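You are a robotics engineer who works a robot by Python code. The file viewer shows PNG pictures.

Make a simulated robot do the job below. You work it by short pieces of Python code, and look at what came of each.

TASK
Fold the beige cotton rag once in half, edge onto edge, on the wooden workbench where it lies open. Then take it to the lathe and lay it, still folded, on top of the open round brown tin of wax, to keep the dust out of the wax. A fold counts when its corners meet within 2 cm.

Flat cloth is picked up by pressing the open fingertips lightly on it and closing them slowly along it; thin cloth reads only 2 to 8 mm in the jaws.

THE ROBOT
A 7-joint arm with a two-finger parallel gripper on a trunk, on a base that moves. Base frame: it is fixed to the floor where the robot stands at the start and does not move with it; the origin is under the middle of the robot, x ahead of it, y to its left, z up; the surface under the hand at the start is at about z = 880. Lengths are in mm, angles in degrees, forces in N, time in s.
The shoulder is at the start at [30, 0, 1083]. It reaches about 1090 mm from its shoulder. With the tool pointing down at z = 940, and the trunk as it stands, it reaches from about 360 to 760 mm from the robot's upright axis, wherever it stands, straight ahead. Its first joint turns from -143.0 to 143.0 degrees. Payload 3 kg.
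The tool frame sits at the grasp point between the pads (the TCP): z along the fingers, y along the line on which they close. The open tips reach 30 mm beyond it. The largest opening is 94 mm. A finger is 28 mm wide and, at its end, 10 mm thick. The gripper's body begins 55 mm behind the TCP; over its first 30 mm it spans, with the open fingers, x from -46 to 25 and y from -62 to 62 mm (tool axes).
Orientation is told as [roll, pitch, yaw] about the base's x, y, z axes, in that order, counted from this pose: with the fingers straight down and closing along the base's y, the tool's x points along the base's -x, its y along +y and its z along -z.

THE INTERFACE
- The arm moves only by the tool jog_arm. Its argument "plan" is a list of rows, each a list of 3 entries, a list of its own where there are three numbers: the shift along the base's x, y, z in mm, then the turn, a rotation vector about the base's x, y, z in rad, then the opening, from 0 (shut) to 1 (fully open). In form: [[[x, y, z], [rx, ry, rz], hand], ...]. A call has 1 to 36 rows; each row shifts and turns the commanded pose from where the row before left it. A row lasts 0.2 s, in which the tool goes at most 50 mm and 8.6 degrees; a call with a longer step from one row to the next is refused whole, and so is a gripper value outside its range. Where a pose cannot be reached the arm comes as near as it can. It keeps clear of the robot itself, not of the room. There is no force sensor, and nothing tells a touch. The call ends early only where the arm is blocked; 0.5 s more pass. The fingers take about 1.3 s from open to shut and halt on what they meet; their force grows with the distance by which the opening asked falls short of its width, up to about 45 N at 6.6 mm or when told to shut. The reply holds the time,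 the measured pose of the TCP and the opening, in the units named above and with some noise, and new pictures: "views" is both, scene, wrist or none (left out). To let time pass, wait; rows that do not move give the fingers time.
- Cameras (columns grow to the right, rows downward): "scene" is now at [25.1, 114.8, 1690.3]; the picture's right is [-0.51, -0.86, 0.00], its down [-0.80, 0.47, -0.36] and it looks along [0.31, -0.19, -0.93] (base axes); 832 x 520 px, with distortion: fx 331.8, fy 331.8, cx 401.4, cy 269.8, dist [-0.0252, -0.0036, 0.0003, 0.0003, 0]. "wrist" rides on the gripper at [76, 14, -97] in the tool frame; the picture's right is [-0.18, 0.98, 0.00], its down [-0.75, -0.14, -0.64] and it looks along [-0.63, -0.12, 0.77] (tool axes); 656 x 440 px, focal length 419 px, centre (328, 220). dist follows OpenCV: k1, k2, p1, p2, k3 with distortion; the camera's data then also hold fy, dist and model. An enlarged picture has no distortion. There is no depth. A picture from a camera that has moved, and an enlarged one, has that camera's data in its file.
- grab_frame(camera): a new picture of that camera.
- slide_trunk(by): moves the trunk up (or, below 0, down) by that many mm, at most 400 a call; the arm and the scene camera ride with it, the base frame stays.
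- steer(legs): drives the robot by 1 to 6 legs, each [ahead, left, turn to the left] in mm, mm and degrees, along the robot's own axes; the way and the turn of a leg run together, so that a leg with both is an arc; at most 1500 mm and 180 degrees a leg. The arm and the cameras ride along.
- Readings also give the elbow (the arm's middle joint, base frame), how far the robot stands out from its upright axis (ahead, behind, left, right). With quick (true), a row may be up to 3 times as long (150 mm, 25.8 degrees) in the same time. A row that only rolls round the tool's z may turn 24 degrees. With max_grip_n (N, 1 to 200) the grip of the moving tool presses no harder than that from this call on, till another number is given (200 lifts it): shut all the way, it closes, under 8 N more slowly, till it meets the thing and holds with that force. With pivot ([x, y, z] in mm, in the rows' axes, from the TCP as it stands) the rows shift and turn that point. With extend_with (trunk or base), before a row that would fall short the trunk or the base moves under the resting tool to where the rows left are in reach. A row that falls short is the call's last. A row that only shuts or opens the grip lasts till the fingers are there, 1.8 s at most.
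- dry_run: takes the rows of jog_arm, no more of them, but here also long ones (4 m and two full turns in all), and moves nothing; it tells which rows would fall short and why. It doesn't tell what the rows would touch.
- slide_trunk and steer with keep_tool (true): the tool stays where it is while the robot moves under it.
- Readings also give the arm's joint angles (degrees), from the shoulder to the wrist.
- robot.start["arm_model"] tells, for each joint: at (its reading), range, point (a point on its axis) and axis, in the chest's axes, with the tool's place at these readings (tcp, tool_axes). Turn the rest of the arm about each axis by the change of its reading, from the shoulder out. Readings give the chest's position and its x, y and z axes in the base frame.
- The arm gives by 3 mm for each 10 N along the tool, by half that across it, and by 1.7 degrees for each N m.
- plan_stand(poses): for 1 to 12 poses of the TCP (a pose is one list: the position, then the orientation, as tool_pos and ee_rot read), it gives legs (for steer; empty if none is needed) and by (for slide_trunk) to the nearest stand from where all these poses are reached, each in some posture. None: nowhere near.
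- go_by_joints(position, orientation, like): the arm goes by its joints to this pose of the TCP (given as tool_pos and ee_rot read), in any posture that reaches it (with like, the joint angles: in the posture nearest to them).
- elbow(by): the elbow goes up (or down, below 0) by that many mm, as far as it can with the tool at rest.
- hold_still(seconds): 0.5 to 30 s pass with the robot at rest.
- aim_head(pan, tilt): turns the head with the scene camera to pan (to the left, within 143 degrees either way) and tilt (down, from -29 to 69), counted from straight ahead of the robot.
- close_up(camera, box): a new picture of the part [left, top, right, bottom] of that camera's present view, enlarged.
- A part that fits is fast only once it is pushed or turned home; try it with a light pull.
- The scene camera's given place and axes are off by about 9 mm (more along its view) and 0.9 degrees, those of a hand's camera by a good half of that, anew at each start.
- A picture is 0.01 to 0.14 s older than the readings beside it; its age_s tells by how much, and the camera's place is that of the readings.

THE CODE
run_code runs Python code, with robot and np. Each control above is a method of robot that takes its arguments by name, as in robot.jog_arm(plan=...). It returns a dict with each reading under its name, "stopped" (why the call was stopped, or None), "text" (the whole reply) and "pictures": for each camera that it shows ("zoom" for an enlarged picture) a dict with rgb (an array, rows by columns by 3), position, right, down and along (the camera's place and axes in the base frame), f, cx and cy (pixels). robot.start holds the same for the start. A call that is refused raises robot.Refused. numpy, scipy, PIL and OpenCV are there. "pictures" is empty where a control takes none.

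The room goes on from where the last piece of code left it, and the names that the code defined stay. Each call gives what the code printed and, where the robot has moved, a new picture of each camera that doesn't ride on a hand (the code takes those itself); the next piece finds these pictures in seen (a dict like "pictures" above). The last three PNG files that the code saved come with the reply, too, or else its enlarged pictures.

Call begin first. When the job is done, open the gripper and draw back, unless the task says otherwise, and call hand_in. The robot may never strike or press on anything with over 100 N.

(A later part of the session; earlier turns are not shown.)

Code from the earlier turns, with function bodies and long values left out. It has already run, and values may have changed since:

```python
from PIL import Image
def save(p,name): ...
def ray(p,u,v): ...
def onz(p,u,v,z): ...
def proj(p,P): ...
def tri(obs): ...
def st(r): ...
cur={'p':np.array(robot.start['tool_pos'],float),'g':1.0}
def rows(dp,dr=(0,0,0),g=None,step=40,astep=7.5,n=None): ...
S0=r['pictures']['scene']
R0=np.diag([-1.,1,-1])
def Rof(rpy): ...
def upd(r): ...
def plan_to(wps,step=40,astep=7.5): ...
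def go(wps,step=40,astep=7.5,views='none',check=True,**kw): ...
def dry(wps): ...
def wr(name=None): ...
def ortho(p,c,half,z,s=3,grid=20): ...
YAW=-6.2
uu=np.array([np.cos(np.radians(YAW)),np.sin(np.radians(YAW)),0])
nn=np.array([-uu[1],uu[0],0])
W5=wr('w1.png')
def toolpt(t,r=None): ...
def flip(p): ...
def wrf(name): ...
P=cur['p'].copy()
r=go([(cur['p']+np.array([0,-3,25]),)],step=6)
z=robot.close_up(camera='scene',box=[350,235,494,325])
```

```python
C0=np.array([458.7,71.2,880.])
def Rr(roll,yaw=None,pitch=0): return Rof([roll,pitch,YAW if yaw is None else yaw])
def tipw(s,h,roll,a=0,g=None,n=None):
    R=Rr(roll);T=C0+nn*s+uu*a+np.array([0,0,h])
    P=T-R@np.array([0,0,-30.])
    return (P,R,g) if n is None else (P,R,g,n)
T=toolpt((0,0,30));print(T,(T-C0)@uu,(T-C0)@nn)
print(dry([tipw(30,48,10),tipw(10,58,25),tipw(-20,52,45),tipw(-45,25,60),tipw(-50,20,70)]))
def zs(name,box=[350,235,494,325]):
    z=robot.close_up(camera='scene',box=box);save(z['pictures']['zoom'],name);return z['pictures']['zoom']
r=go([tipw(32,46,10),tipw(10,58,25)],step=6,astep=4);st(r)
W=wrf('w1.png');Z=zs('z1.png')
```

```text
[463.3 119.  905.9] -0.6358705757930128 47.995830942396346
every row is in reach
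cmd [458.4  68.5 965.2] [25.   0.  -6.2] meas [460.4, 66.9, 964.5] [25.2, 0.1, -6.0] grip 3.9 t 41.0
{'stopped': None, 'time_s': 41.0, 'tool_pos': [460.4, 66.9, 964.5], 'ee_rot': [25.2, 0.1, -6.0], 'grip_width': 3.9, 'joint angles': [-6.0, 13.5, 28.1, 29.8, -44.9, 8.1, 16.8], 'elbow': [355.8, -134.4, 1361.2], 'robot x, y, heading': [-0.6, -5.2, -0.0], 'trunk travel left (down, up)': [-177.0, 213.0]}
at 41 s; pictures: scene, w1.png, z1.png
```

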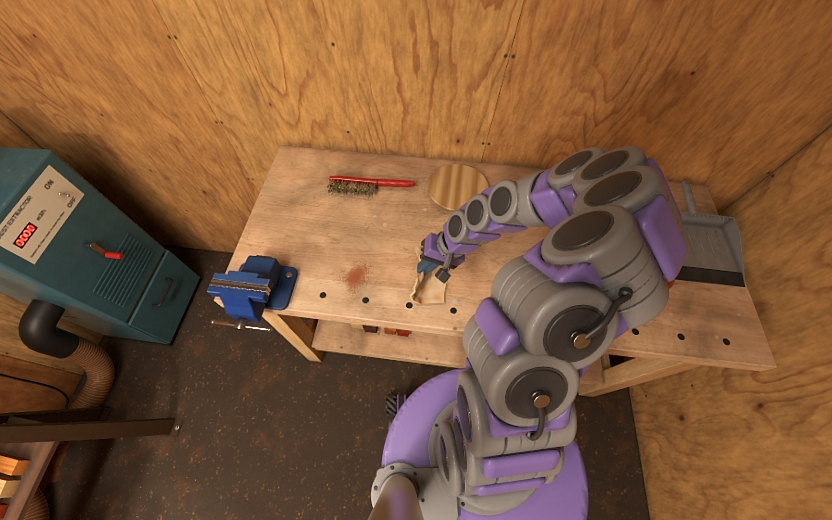

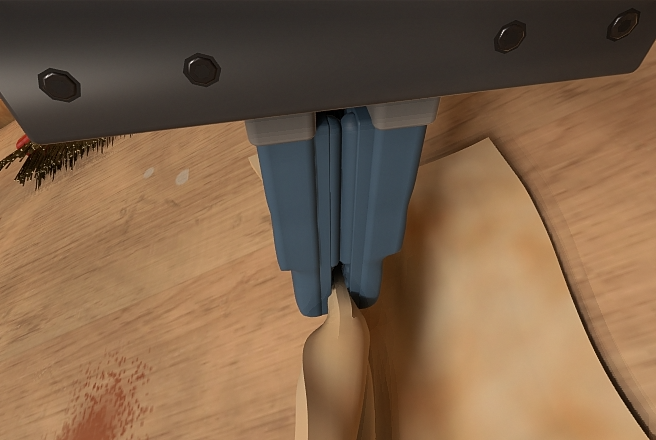

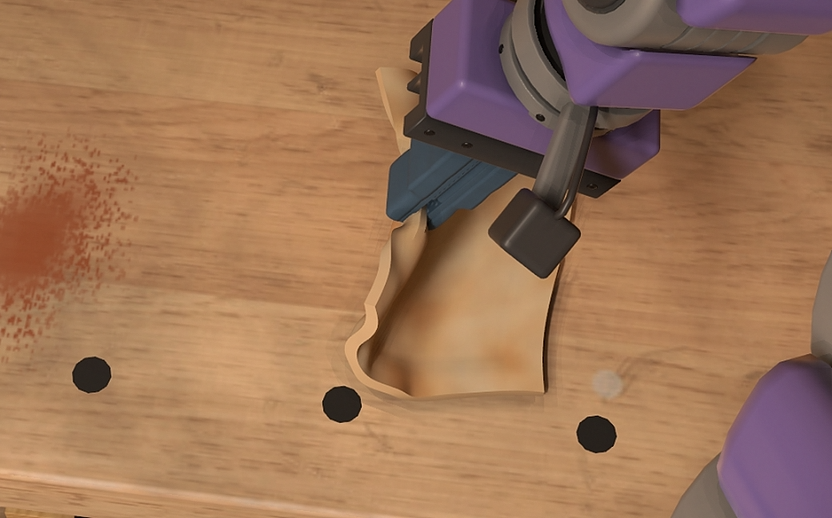

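```python
b=onz(S0,531,274,880);print('glass base',b)
for h in (40,60,80,100):print(h,proj(S0,b+[0,0,h]))
r=go([tipw(-15,52,38),tipw(-32,40,45)],step=6,astep=4);st(r)
W=wrf('w1.png');Z=zs('z1.png')
```

```text
glass base [ 463.9 -217.9  880. ]
40 [[536.2 267.2]]
60 [[538.9 263.5]]
80 [[541.8 259.8]]
100 [[544.7 255.8]]
cmd [453.   18.3 941.2] [45.   0.  -6.2] meas [453.3, 18.7, 941.2] [44.8, 0.4, -6.1] grip 3.9 t 44.5
{'stopped': None, 'time_s': 44.5, 'tool_pos': [453.3, 18.7, 941.2], 'ee_rot': [44.8, 0.4, -6.1], 'grip_width': 3.9, 'joint angles': [-0.3, 17.1, 36.4, 26.0, -14.7, 13.0, -34.3], 'elbow': [323.9, -214.2, 1295.0], 'robot x, y, heading': [-0.5, -5.2, -0.0], 'trunk travel left (down, up)': [-177.0, 213.0]}
at 45 s; pictures: scene, w1.png, z1.png
```

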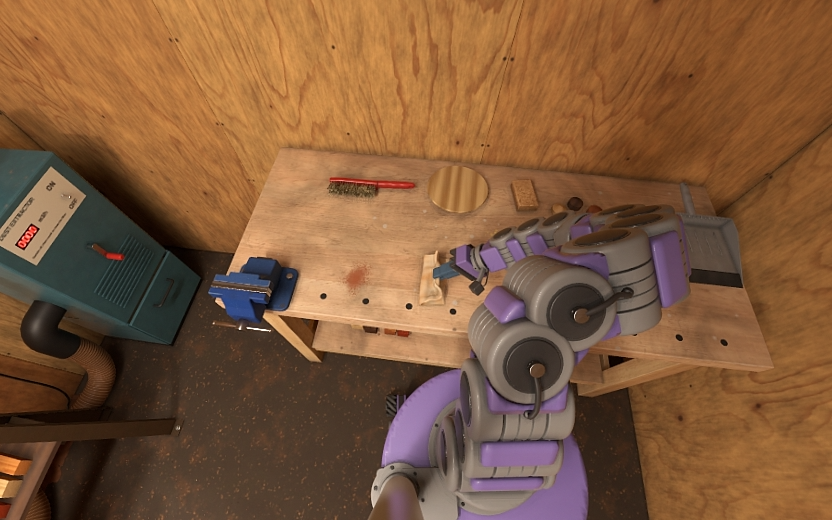

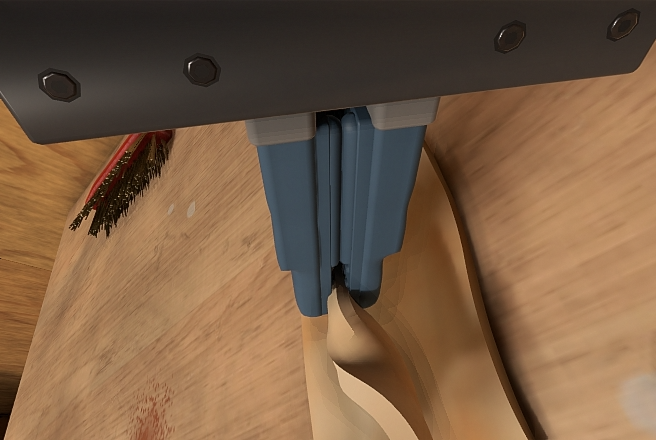

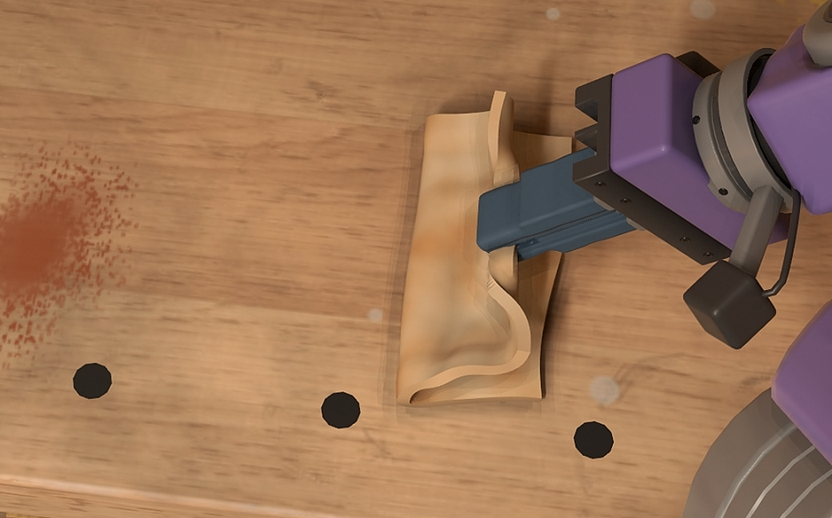

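```python
def su(P): P=np.array(P);return np.array([(P-C0)@uu,(P-C0)@nn,P[2]-880])
# scene offset from bench marks
for nm,uv,ref in [('spot',(604,389),(389.6,-18.4,880)),('hole',(593.5,440),(363.5,-10.5,880))]:
    print(nm,onz(Z,*uv,880),onz(Z,*uv,880)-ref)
off=onz(Z,604,389,880)-np.array([389.6,-18.4,880])
for nm,uv,h in [('C',(541,397),885),('mid',(562,254),885),('B',(571,137),885),('foldnear',(398,403),888),('foldfar',(427,115),888),('foldmid',(411,260),888),('D',(526,362),900),('A',(500,92),925)]:
    print(nm,su(onz(Z,*uv,h)-off))
print('tip',su(toolpt((0,0,30))))
for uv in [(424,143),(463,230),(483,320),(525,439)]:
    print(su(onz(W,655-uv[0],439-uv[1],885)))
```

```text
spot [383.2  -3.9 880. ] [-6.4 14.5  0. ]
hole [357.9   2.8 880. ] [-5.6 13.3  0. ]
C [-68.3 -67.    5. ]
mid [  6.8 -73.4   5. ]
B [ 72.3 -75.1   5. ]
foldnear [-79.7  -1.3   8. ]
foldfar [75.4 -2.8  8. ]
foldmid [-5.8 -1.3  8. ]
D [-58.  -57.9  20. ]
A [ 70.  -36.1  45. ]
tip [  0.1 -31.6  39.9]
[ 57.5 -74.6   5. ]
[  9.3 -72.7   5. ]
[-23.8 -65.2   5. ]
[-58.9 -61.8   5. ]
at 45 s; pictures: none, as the robot has not moved
```

```python
r=go([tipw(-40,28,45),tipw(-44,18,45)],step=4,astep=4)
Z=zs('z1.png')
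ty=cur['R']@np.array([0,1.,0])
r=go([(cur['p']+ty*10,None,24/94,4),(None,None,None,2)])
W=wrf('w1.png');Z=zs('z2.png')
```

```text
cmd [451.7   6.4 919.2] [45.   0.  -6.2] meas [452.9, 5.7, 919.4] [45.0, 0.0, -6.1] grip 3.9 t 47.4
cmd [452.4  13.4 926.3] [45.   0.  -6.2] meas [454.1, 14.9, 927.2] [45.0, 0.1, -6.1] grip 24.4 t 48.6
at 49 s; pictures: scene, z1.png, w1.png, z2.png
```

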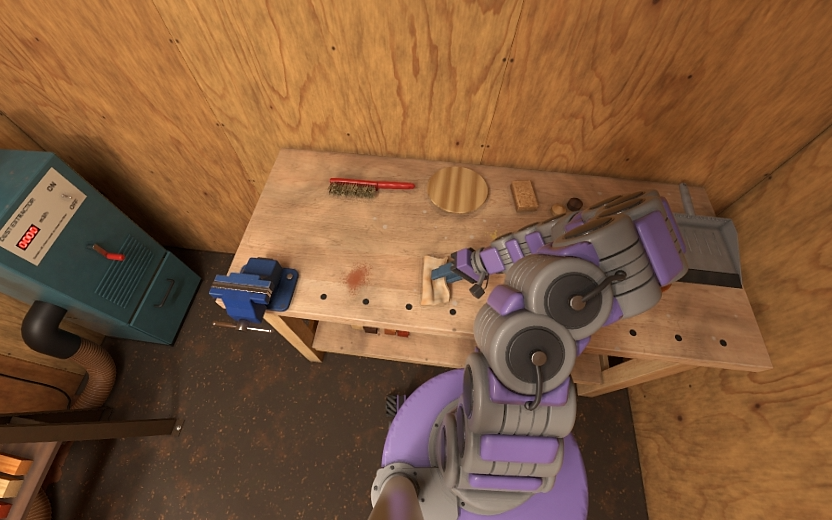

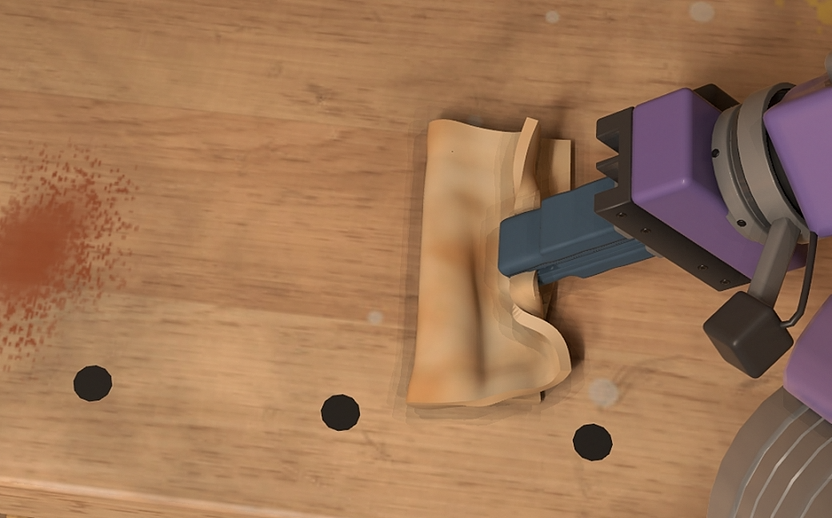

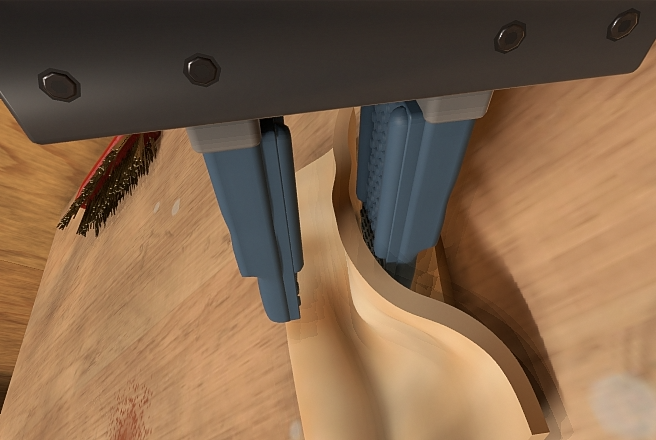

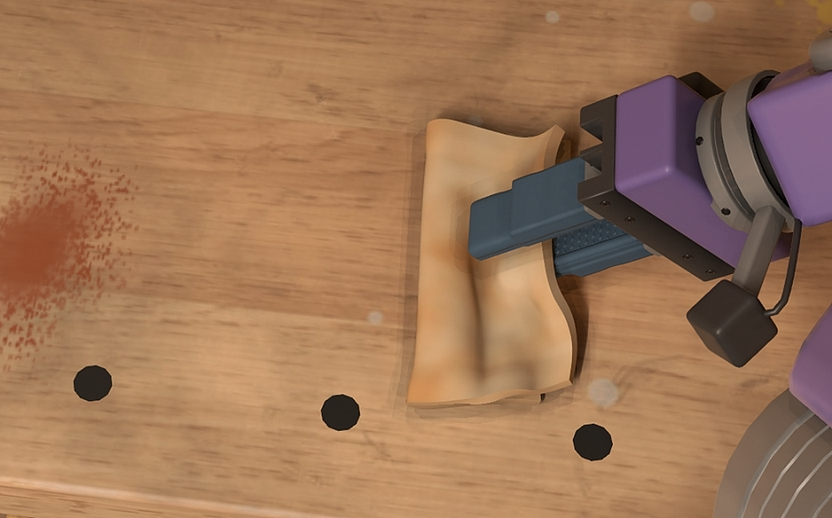

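```python
Zs=dict(Z);Zs['position']=np.array(Z['position'])-off
print('D',*[su(tri([(Zs,572,383),(W,655-543,439-433)])[0]),tri([(Zs,572,383),(W,655-543,439-433)])[1]])
for nm,uv,h in [('C',(544,400),885),('D',(572,383),893),('A',(558,126),905),('foldnear',(408,403),888),('foldfar',(428,122),888)]:
    print(nm,su(onz(Zs,*uv,h)))
Za=zs('z1.png',[410,240,474,320])
```

```text
D [-62.2 -80.   14.9] [0.5 0.5]
C [-68.3 -68.7   5. ]
D [-61.8 -80.4  13. ]
A [ 67.8 -66.7  25. ]
foldnear [-77.9  -5.9   8. ]
foldfar [73.2 -3.6  8. ]
at 49 s; pictures: z1.png
```

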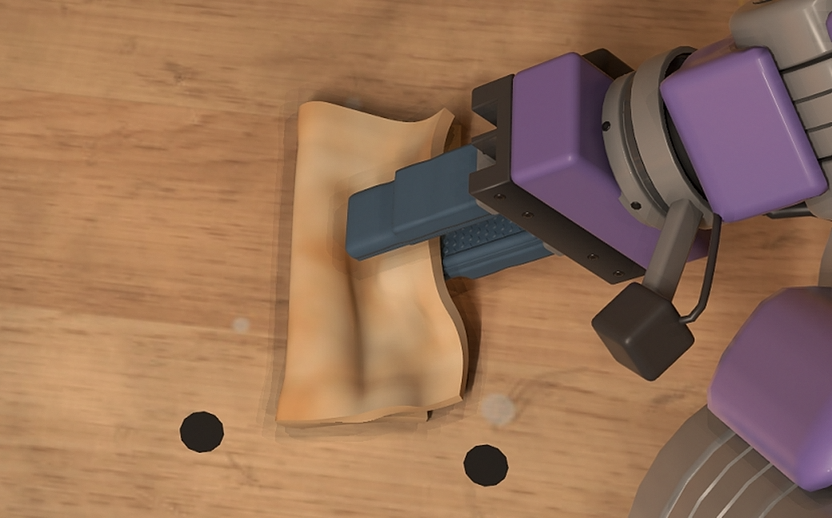

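```python
X,res=tri([(Zs,560,126),(W,655-333,439-150)]);print(su(X),res)
X,res=tri([(Zs,560,126),(W,655-350,439-112)]);print(su(X),res)
z=robot.close_up(camera='wrist',box=[220,200,440,348]);Image.fromarray(flip(z['pictures']['zoom'])).save('z1.png')
```

```text
[ 55.9 -61.2  32.1] [8.7 8.7]
[ 67.7 -67.1  24.4] [0.8 0.8]
at 49 s; pictures: z1.png
```

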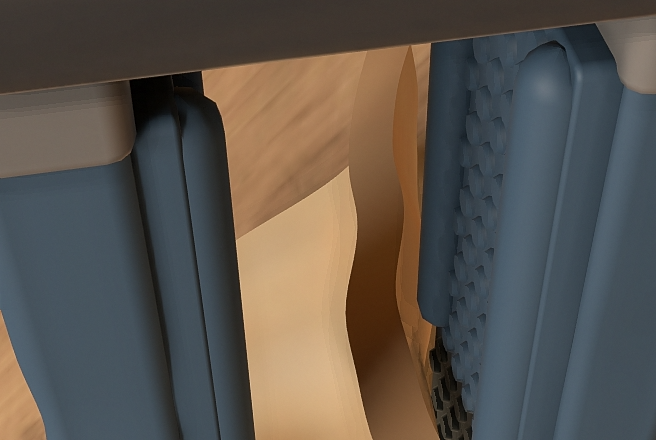

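```python
r=go([(cur['p']-ty*10,None,3/94,4),(None,None,0,1)])
Z=zs('z1.png')
YAW2=YAW-2.2
r=go([(cur['p']+nn*4.5-uu*2,Rr(45,YAW2),None,4)])
ty=cur['R']@np.array([0,1.,0])
r=go([(cur['p']+ty*10,None,24/94,4),(None,None,None,2)])
W=wrf('w1.png');Z=zs('z2.png')
```

```text
cmd [451.7   6.4 919.2] [45.   0.  -6.2] meas [452.7, 5.8, 920.3] [45.2, 0.2, -6.2] grip 6.5 t 50.1
cmd [450.2  11.1 919.2] [45.   0.  -8.4] meas [451.7, 12.5, 919.9] [45.2, 0.1, -8.1] grip 6.3 t 52.0
cmd [451.2  18.1 926.3] [45.   0.  -8.4] meas [451.7, 18.6, 928.0] [44.8, 0.1, -8.1] grip 23.6 t 53.2
at 53 s; pictures: scene, z1.png, w1.png, z2.png
```

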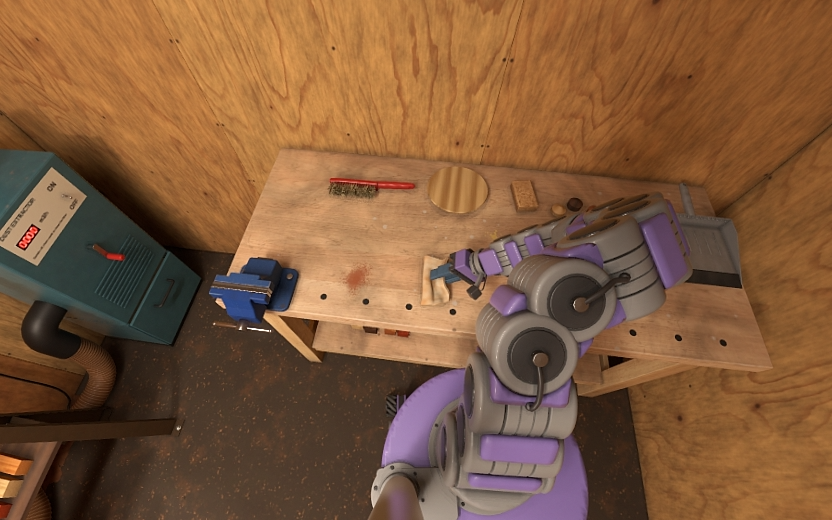

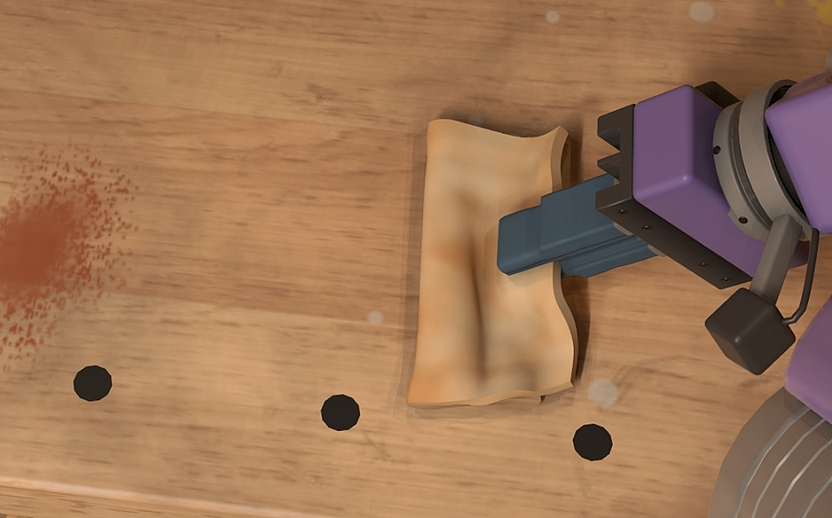

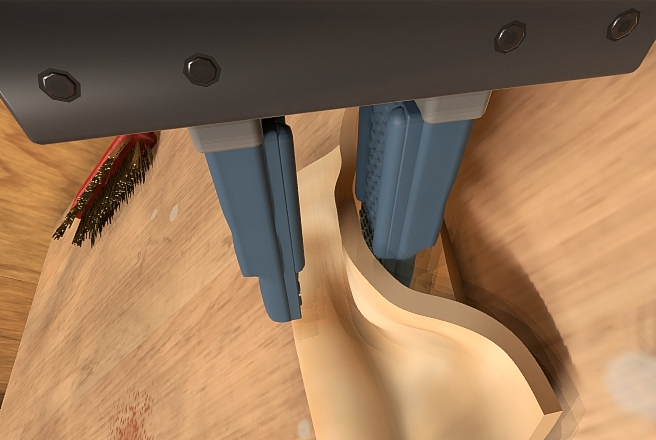

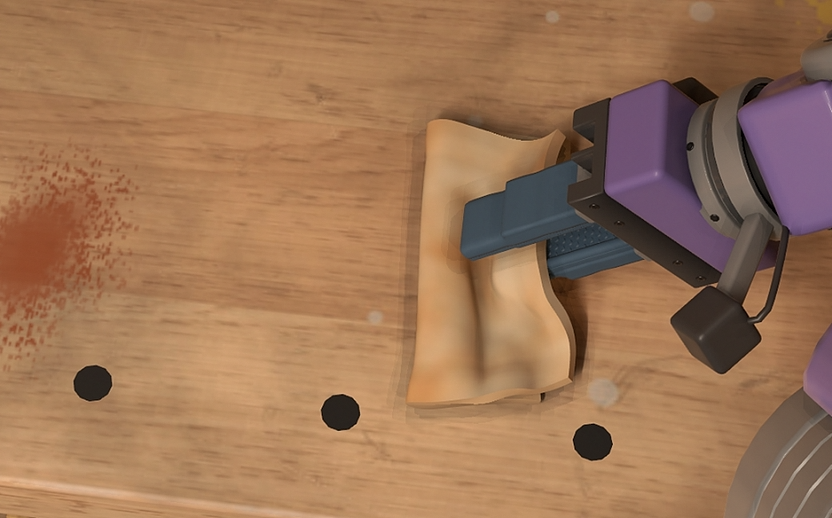

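```python
r=go([(cur['p']-ty*10,None,3/94,4),(None,None,0,1)])
Pb=cur['p'].copy()
YAW2=YAW-4
r=go([(Pb+nn*14+np.array([0,0,20]),Rr(45,YAW2),None,6),(Pb+nn*22-uu*2+np.array([0,0,28]),None,None,3)])
Z=zs('z1.png')
r=go([(Pb+nn*10-uu*2+np.array([0,0,16]),None,None,4),(Pb+nn*4-uu*2,None,None,5)])
W=wrf('w1.png');Z=zs('z2.png')
```

```text
cmd [450.2  11.1 919.2] [45.   0.  -8.4] meas [450.3, 10.6, 920.1] [45.1, -0.3, -8.1] grip 6.7 t 54.6
cmd [450.5  33.1 947.2] [ 45.    0.  -10.2] meas [451.5, 32.2, 947.6] [45.0, 0.1, -10.2] grip 6.7 t 57.0
cmd [448.6  15.3 919.2] [ 45.    0.  -10.2] meas [450.9, 14.2, 919.7] [45.1, 0.2, -10.2] grip 6.7 t 59.6
at 60 s; pictures: scene, z1.png, w1.png, z2.png
```

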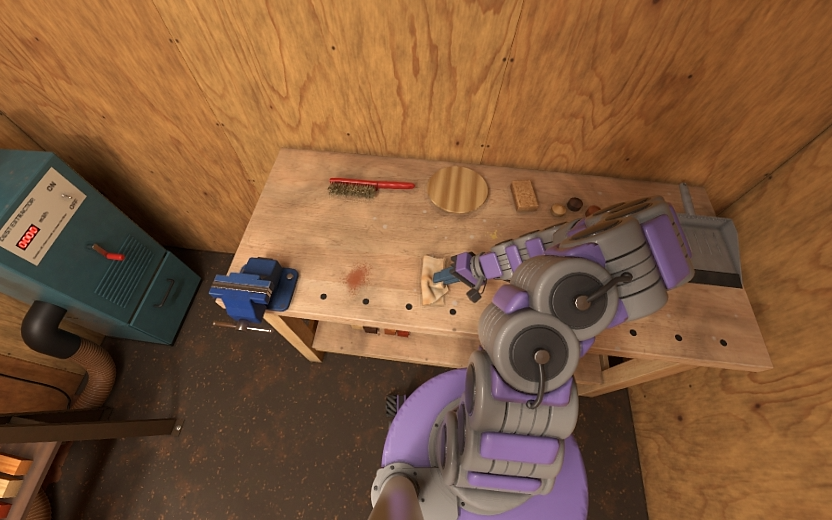

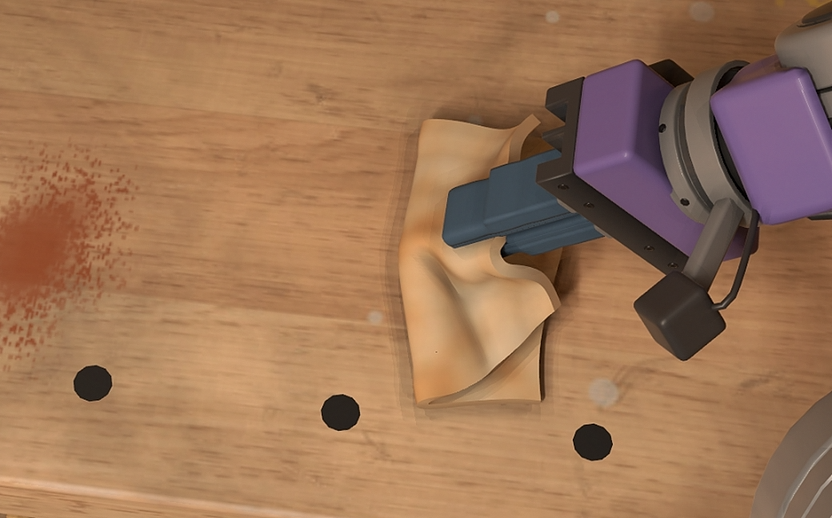

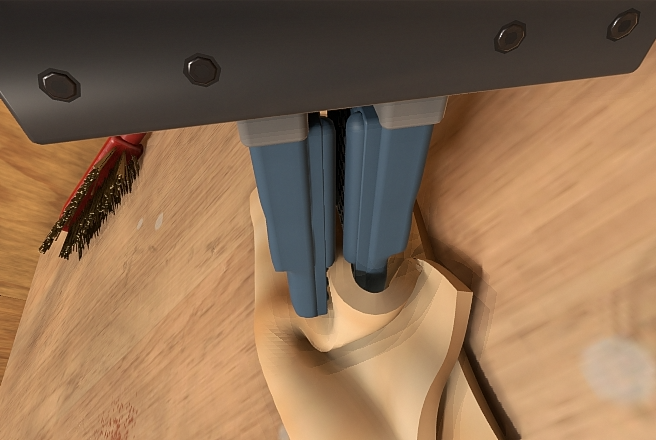

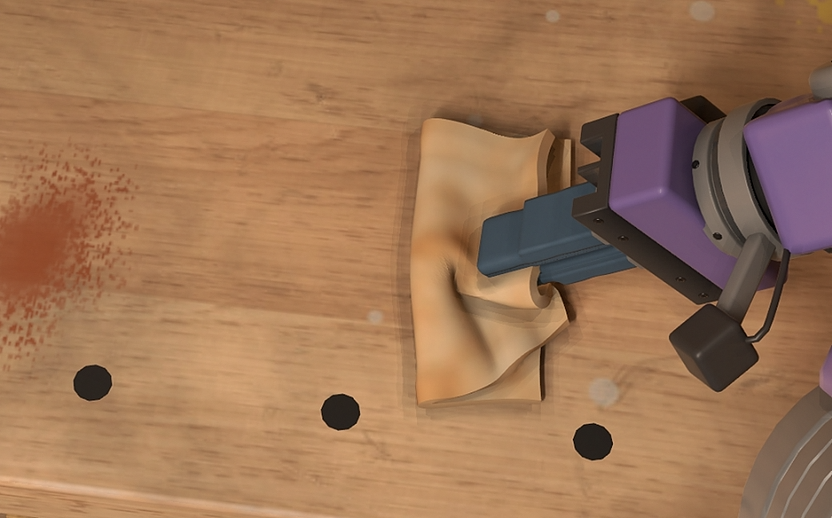

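```python
ty=cur['R']@np.array([0,1.,0])
r=go([(cur['p']+ty*10,None,26/94,4),(None,None,None,2)])
Z=zs('z1.png')
r=go([(cur['p']-uu*18-nn*5+np.array([0,0,2]),Rr(45,YAW),None,6)])
W=wrf('w1.png');Z=zs('z2.png')
```

```text
cmd [449.9  22.2 926.3] [ 45.    0.  -10.2] meas [450.6, 21.1, 927.3] [45.1, 0.3, -10.2] grip 25.8 t 65.0
cmd [431.4  19.2 928.3] [45.   0.  -6.2] meas [433.3, 17.6, 927.4] [44.8, -0.2, -6.0] grip 25.8 t 66.5
at 67 s; pictures: scene, z1.png, w1.png, z2.png
```

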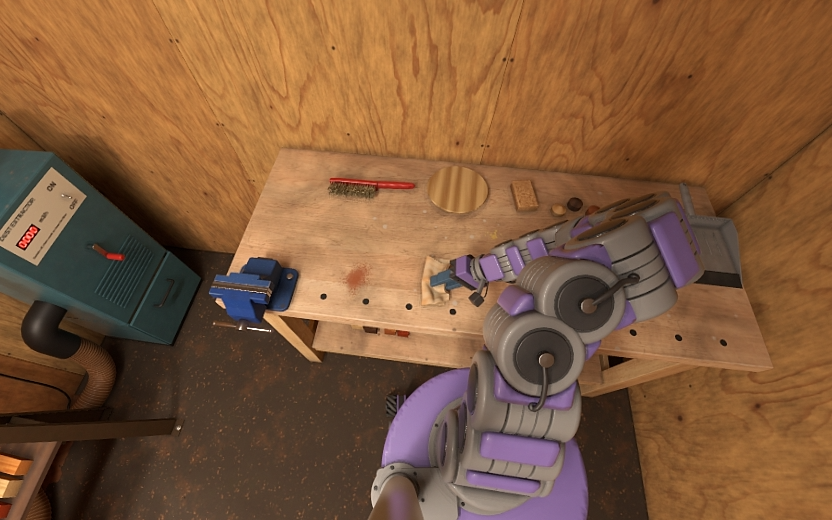

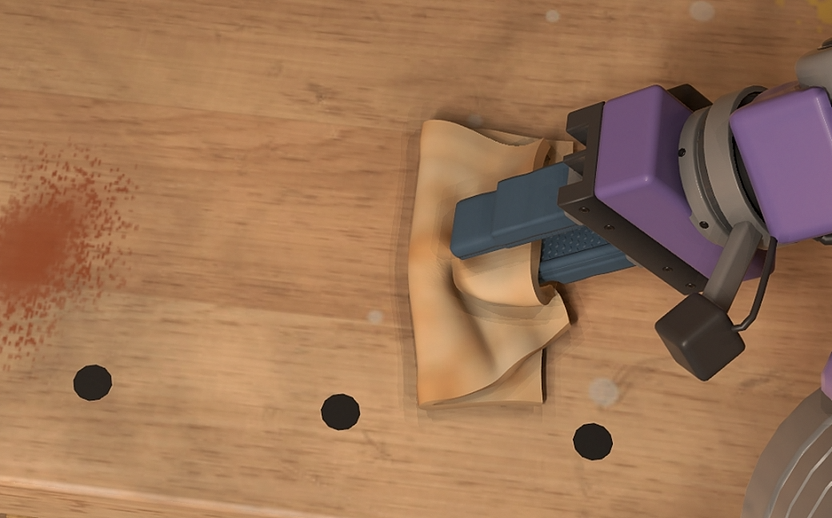

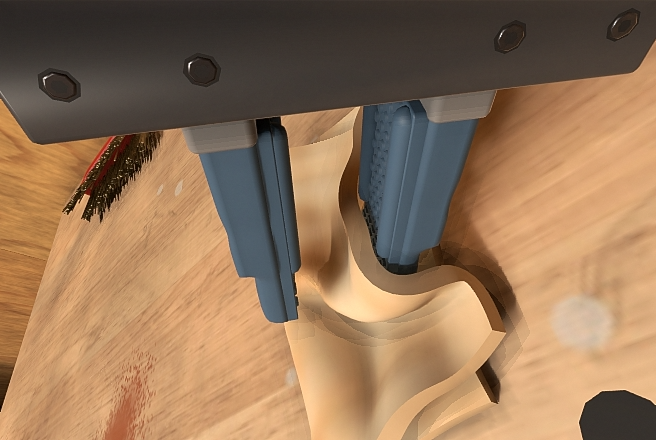

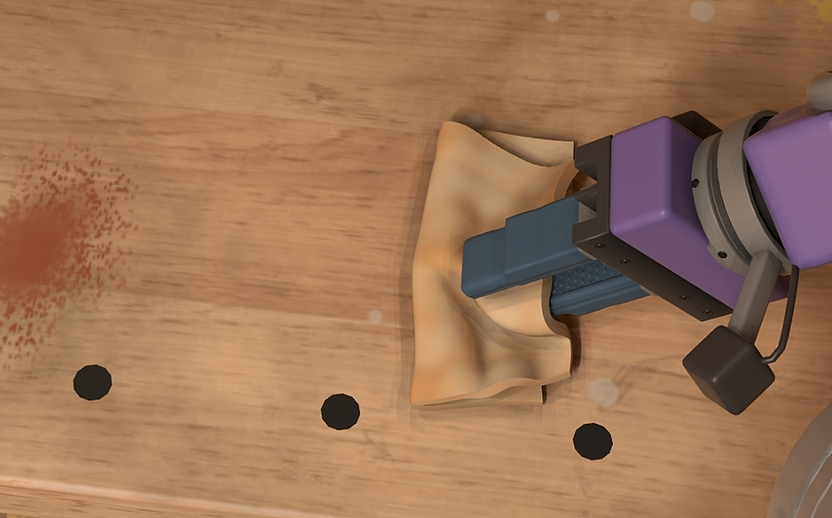

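```python
def about(tp,Rn,shift=(0,0,0)):
    # new TCP so that tool point tp stays (plus shift)
    X=cur['p']+cur['R']@R0@np.array(tp,float)+np.array(shift,float)
    return X-Rn@R0@np.array(tp,float)
r=go([(cur['p']-uu*5,None,None,2)])
Z=zs('z1.png')
tp=(0,-13,30)
print(su(toolpt(tp)))
Rn=Rr(25)
r=go([(about(tp,Rn,uu*12-nn*8),Rn,None,8)])
W=wrf('w1.png');Z=zs('z2.png')
```

```text
cmd [426.4  19.7 928.3] [45.   0.  -6.2] meas [427.7, 18.5, 928.0] [44.8, -0.2, -6.0] grip 25.8 t 67.2
[-25.1 -43.8  17.6]
cmd [438.7  21.5 930.6] [25.   0.  -6.2] meas [439.9, 21.4, 930.9] [25.0, -0.1, -6.2] grip 25.8 t 69.3
at 69 s; pictures: scene, z1.png, w1.png, z2.png
```

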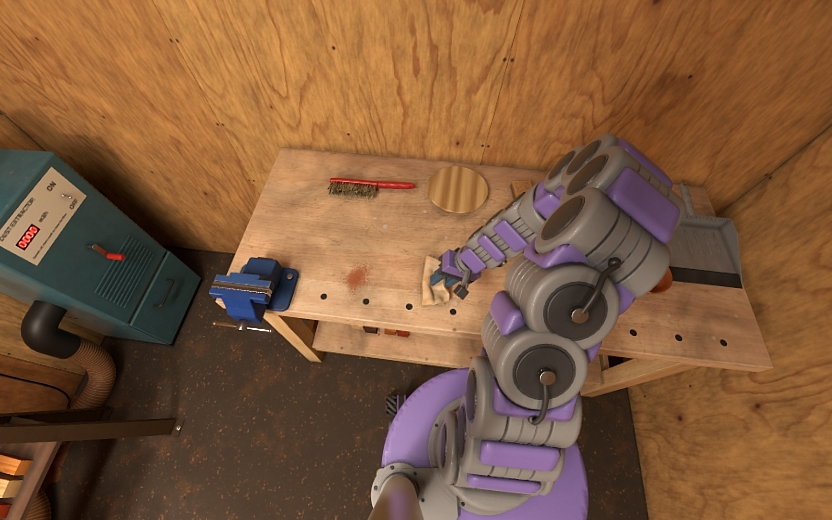

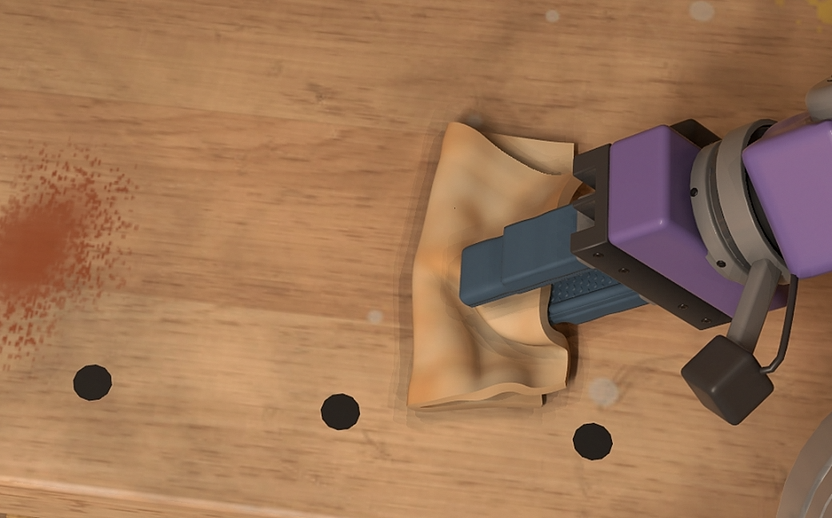

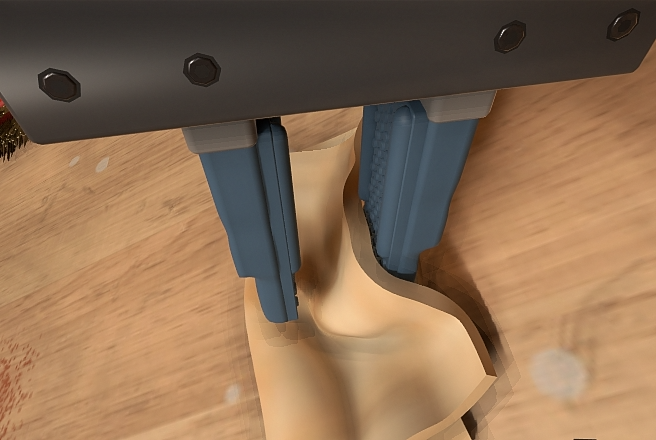

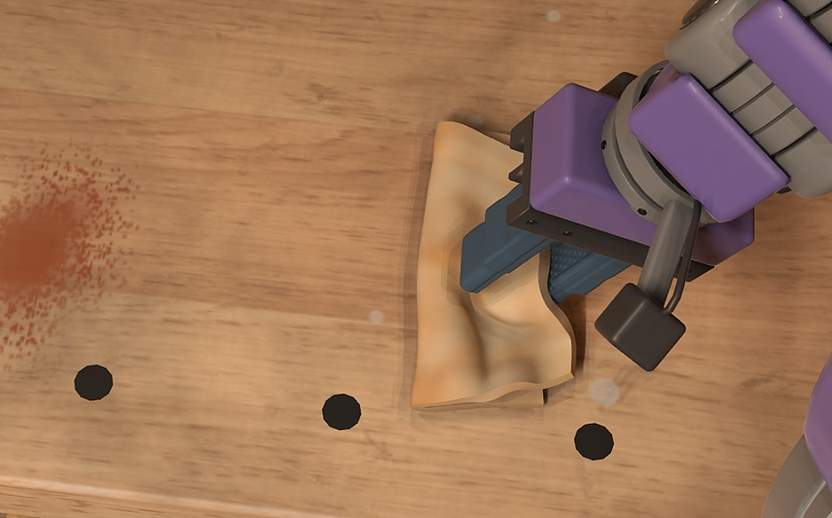

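```python
ty=cur['R']@np.array([0,1.,0])
r=go([(cur['p']+ty*17,None,60/94,4)])
tp=(0,-30,30);Rn=Rr(15)
r=go([(about(tp,Rn,-nn*12+np.array([0,0,4])),Rn,None,5)])
W=wrf('w1.png')
r=go([(cur['p']-nn*16+np.array([0,0,18]),None,None,6),(cur['p']-nn*20+np.array([0,0,60]),None,1,4)])
r=go([([400,30,1010],[0,5,YAW])])
r=robot.hold_still(seconds=1);upd(r)
W=wrf('w2.png')
Image.fromarray(ortho(W,(455,35),100,888,s=4,grid=10)).save('o.png')
```

```text
cmd [440.4  36.9 937.7] [25.   0.  -6.2] meas [441.5, 35.8, 938.0] [25.0, 0.0, -6.3] grip 60.0 t 70.5
cmd [439.8  31.6 938.6] [15.  -0.  -6.2] meas [440.9, 29.9, 938.0] [14.7, -0.1, -6.2] grip 60.0 t 72.6
cmd [437.6  11.7 998.6] [15.  -0.  -6.2] meas [440.3, 12.1, 998.7] [14.7, 0.3, -6.1] grip 94.0 t 75.1
cmd [ 400.   30. 1010.] [ 0.   5.  -6.2] meas [401.3, 27.9, 1010.8] [-0.1, 4.9, -6.2] grip 94.0 t 76.3
at 77 s; pictures: scene, w1.png, w2.png, o.png
```

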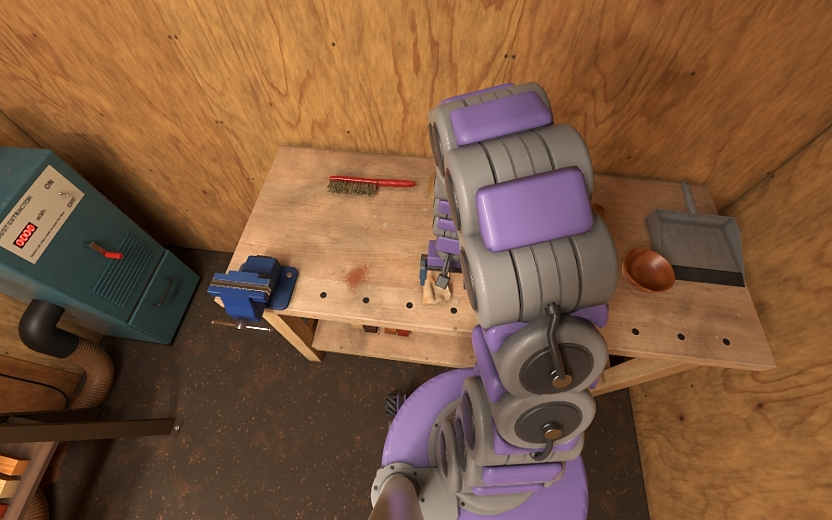

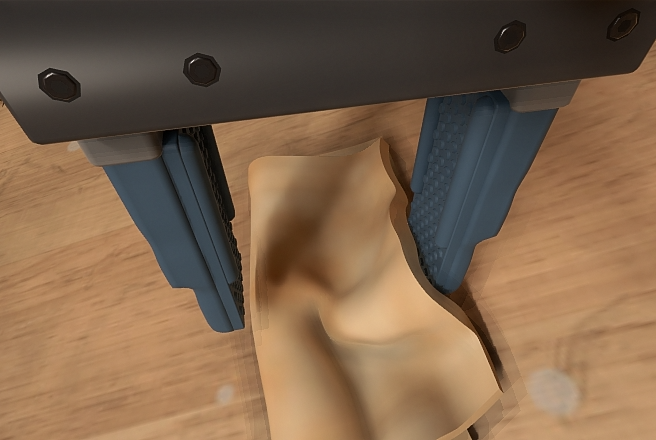

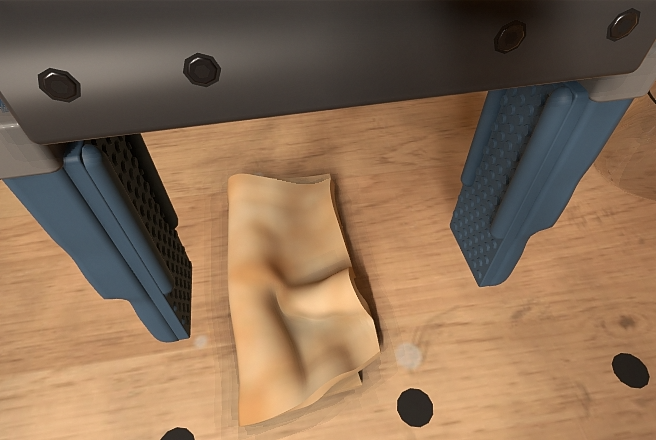

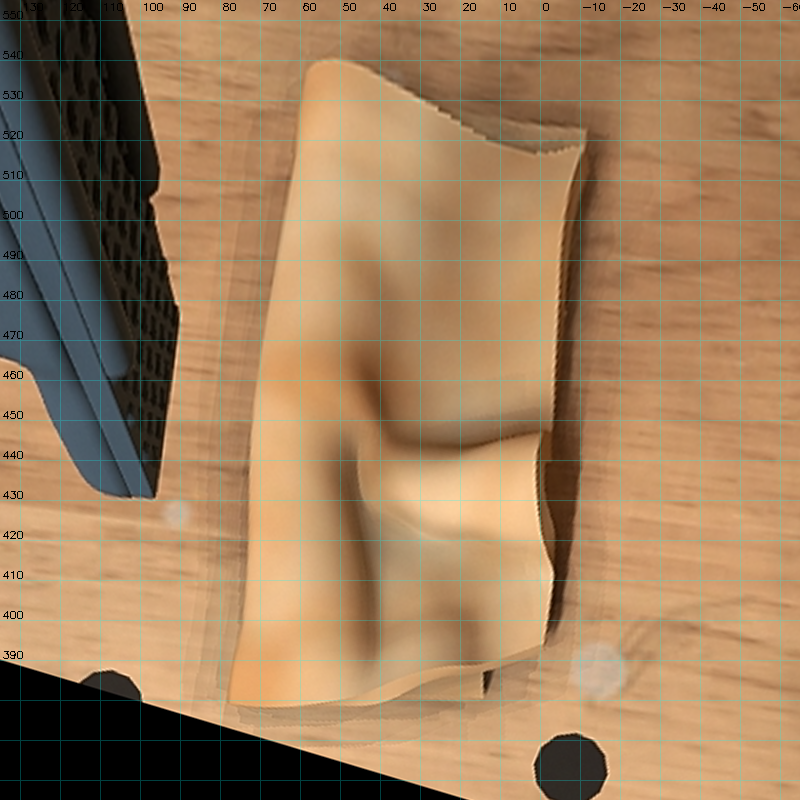

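```python
Wa=W
r=go([([440,30,985],[0,22,YAW])]);upd(robot.hold_still(seconds=0.6))
Wb=wrf('w1.png')
r=go([([430,-10,1000],[0,0,40]),([430,-10,965],[0,-10,75])]);upd(robot.hold_still(seconds=0.6))
Wc=wrf('w2.png');st(r)
```

```text
cmd [440.  30. 985.] [ 0.  22.  -6.2] meas [439.4, 30.0, 987.3] [-0.1, 22.3, -6.0] grip 94.0 t 78.4
cmd [430. -10. 965.] [ -0. -10.  75.] meas [431.2, -12.5, 964.4] [-0.2, -9.8, 75.1] grip 94.0 t 81.9
{'stopped': None, 'time_s': 81.9, 'tool_pos': [431.2, -12.5, 964.4], 'ee_rot': [-0.2, -9.8, 75.1], 'grip_width': 94.0, 'joint angles': [5.7, 12.7, 8.6, 32.4, -18.4, 3.9, -73.6], 'elbow': [367.2, -86.4, 1412.5], 'robot x, y, heading': [-0.5, -5.2, -0.0], 'trunk travel left (down, up)': [-180.0, 210.0]}
at 83 s; pictures: scene, w1.png, w2.png
```

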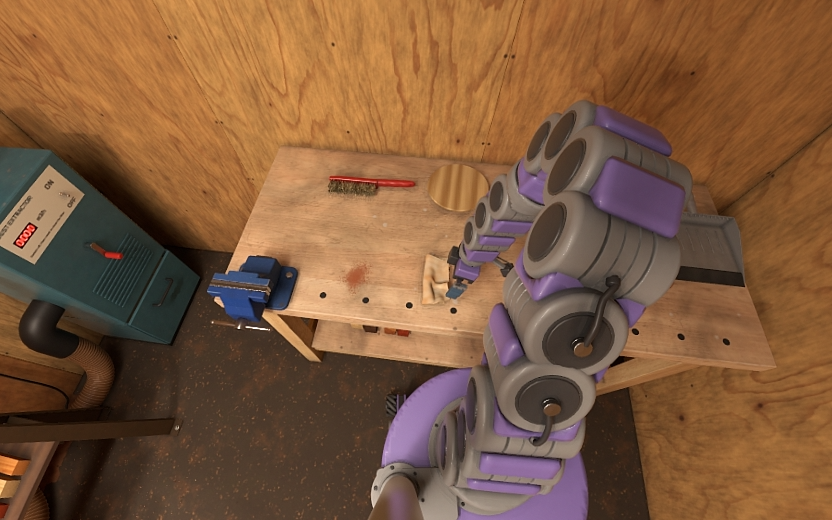

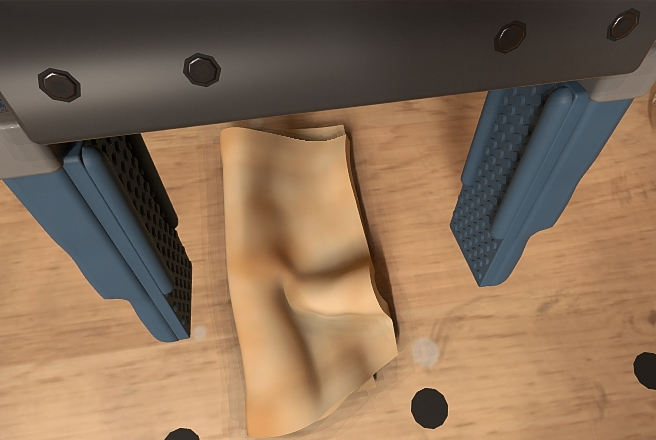

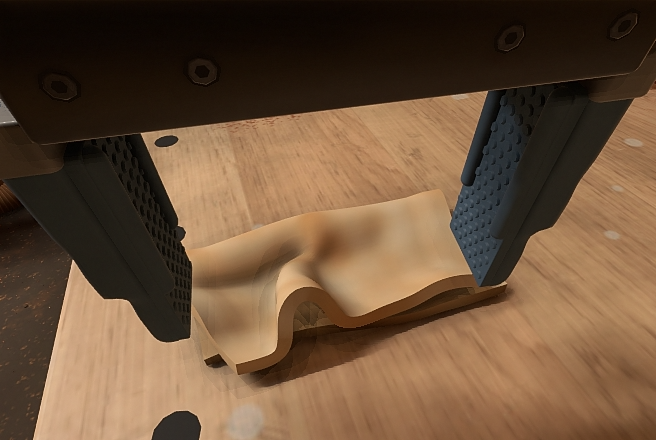

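```python
def fl(u,v):return (655-u,439-v)
print('D',tri([(Wa,*fl(380,350)),(Wb,*fl(397,352)),(Wc,*fl(237,365))]))
print('C',tri([(Wa,*fl(362,383)),(Wb,*fl(376,387)),(Wc,*fl(204,361))]))
print('B',tri([(Wa,*fl(330,174)),(Wb,*fl(344,125)),(Wc,*fl(507,284))]))
print('ridge',tri([(Wa,*fl(350,270)),(Wb,*fl(372,275)),(Wc,*fl(308,287))]))
r=go([([402,19,950],[0,0,YAW+90],0)])
r=go([([402,19,925],)],step=8)
Wd=wrf('w1.png')
for zc in [920,918,916.5]:
    r=go([([402,19,zc],),(None,None,None,2)])
We=wrf('w2.png')
```

```text
D (array([393.6,   0.9, 895.5]), array([1.4, 0.2, 1.2]))
C (array([381.5,  14.2, 888. ]), array([0.7, 0.8, 1.3]))
B (array([522.3, -11.5, 889.5]), array([1.5, 0.6, 1.9]))
ridge (array([429.3,   6.4, 919.6]), array([0.4, 0.4, 0.1]))
cmd [402.  19. 950.] [-0.   0.  83.8] meas [401.6, 19.3, 949.3] [0.0, 0.2, 84.0] grip 33.7 t 83.5
cmd [402.  19. 925.] [-0.   0.  83.8] meas [402.0, 18.3, 925.4] [0.0, 0.2, 83.8] grip 0.1 t 84.9
cmd [402.  19. 920.] [-0.   0.  83.8] meas [403.0, 18.5, 919.4] [0.0, 0.1, 83.8] grip 0.1 t 85.5
cmd [402.  19. 918.] [-0.   0.  83.8] meas [402.3, 19.7, 918.3] [0.0, 0.1, 83.8] grip 0.1 t 86.2
cmd [402.   19.  916.5] [-0.   0.  83.8] meas [403.0, 19.6, 919.1] [0.0, 0.2, 83.8] grip 0.1 t 86.9
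at 87 s; pictures: scene, w1.png, w2.png
```

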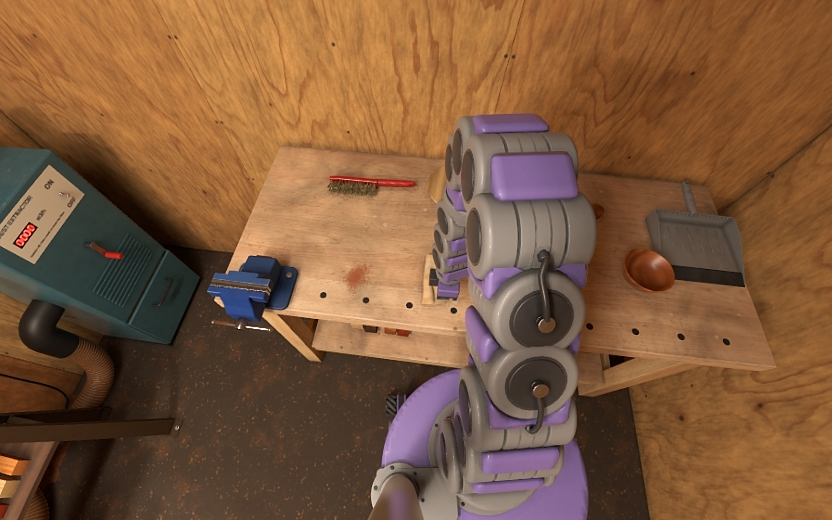

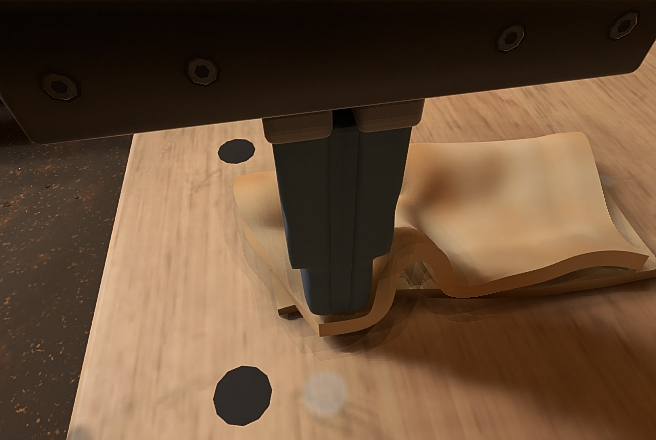

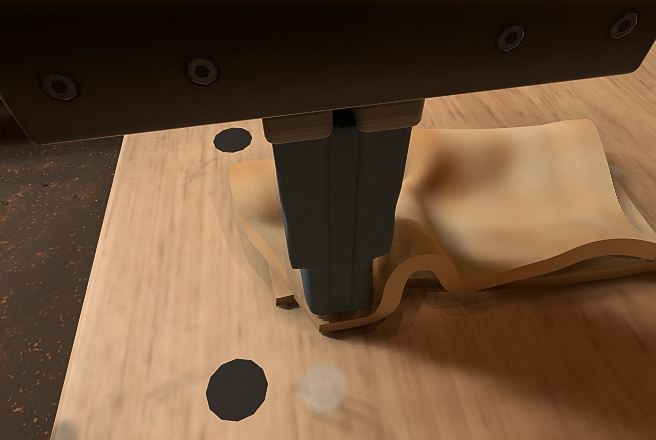

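```python
r=go([([402,19,919],None,None,1)])
r=go([(cur['p']-uu*8+nn*6,None,None,5),(None,None,None,1)])
Wf=wrf('w1.png')
def zw(name,box):
    b=[655-box[2],439-box[3],655-box[0],439-box[1]]
    z=robot.close_up(camera='wrist',box=b)['pictures']['zoom'];Image.fromarray(flip(z)).save(name);return z
```

```text
cmd [402.  19. 919.] [-0.   0.  83.8] meas [403.7, 18.5, 919.9] [0.0, 0.1, 83.8] grip 0.1 t 87.4
cmd [394.7  25.8 919. ] [-0.   0.  83.8] meas [395.8, 24.8, 919.4] [-0.1, 0.2, 83.8] grip 0.1 t 88.7
at 89 s; pictures: scene, w1.png
```

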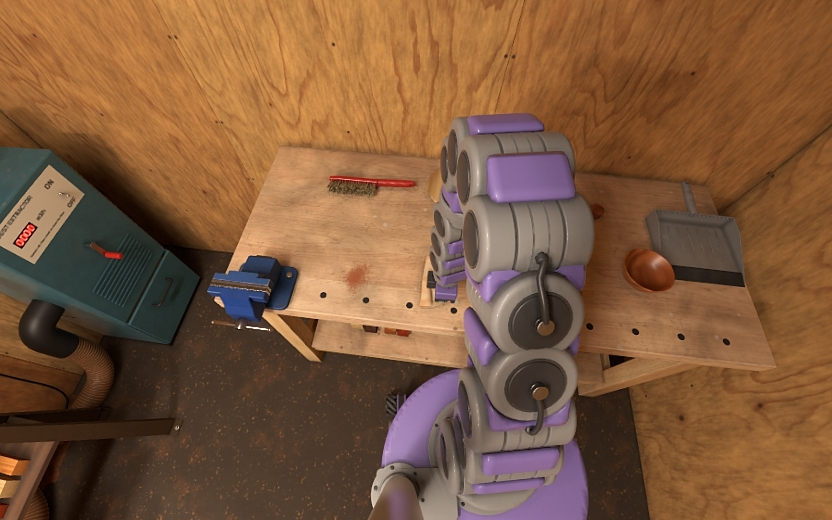

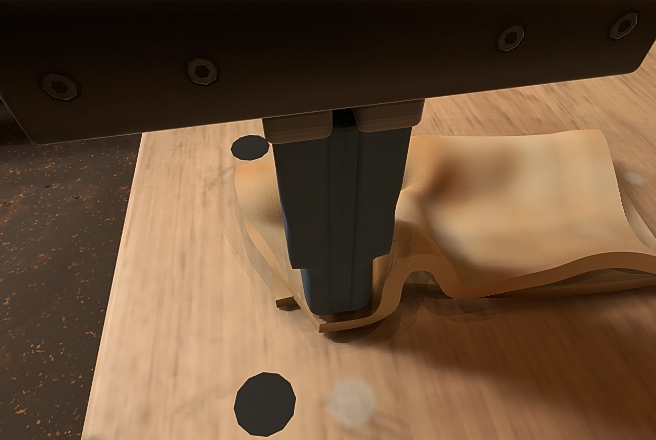

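```python
r=go([(cur['p']+np.array([0,0,30]),None,None,4)])
r=go([([405,5,975],[0,5,YAW+90],1)]);upd(robot.hold_still(seconds=1))
Wa=wrf('w1.png')
r=go([([400,-25,945],[0,-15,YAW+90],1)]);upd(robot.hold_still(seconds=0.6))
Wb=wrf('w2.png')
Image.fromarray(ortho(Wa,(440,35),100,890,s=4,grid=10)).save('o.png')
```

```text
cmd [394.7  25.8 949. ] [-0.   0.  83.8] meas [394.9, 26.9, 949.1] [0.0, 0.2, 83.8] grip 0.1 t 89.9
cmd [405.   5. 975.] [ 0.   5.  83.8] meas [405.9, 6.5, 974.0] [0.0, 5.2, 83.8] grip 76.8 t 91.1
cmd [400. -25. 945.] [ -0.  -15.   83.8] meas [399.8, -24.0, 945.9] [0.0, -14.9, 84.0] grip 93.4 t 93.9
at 95 s; pictures: scene, w1.png, w2.png, o.png
```

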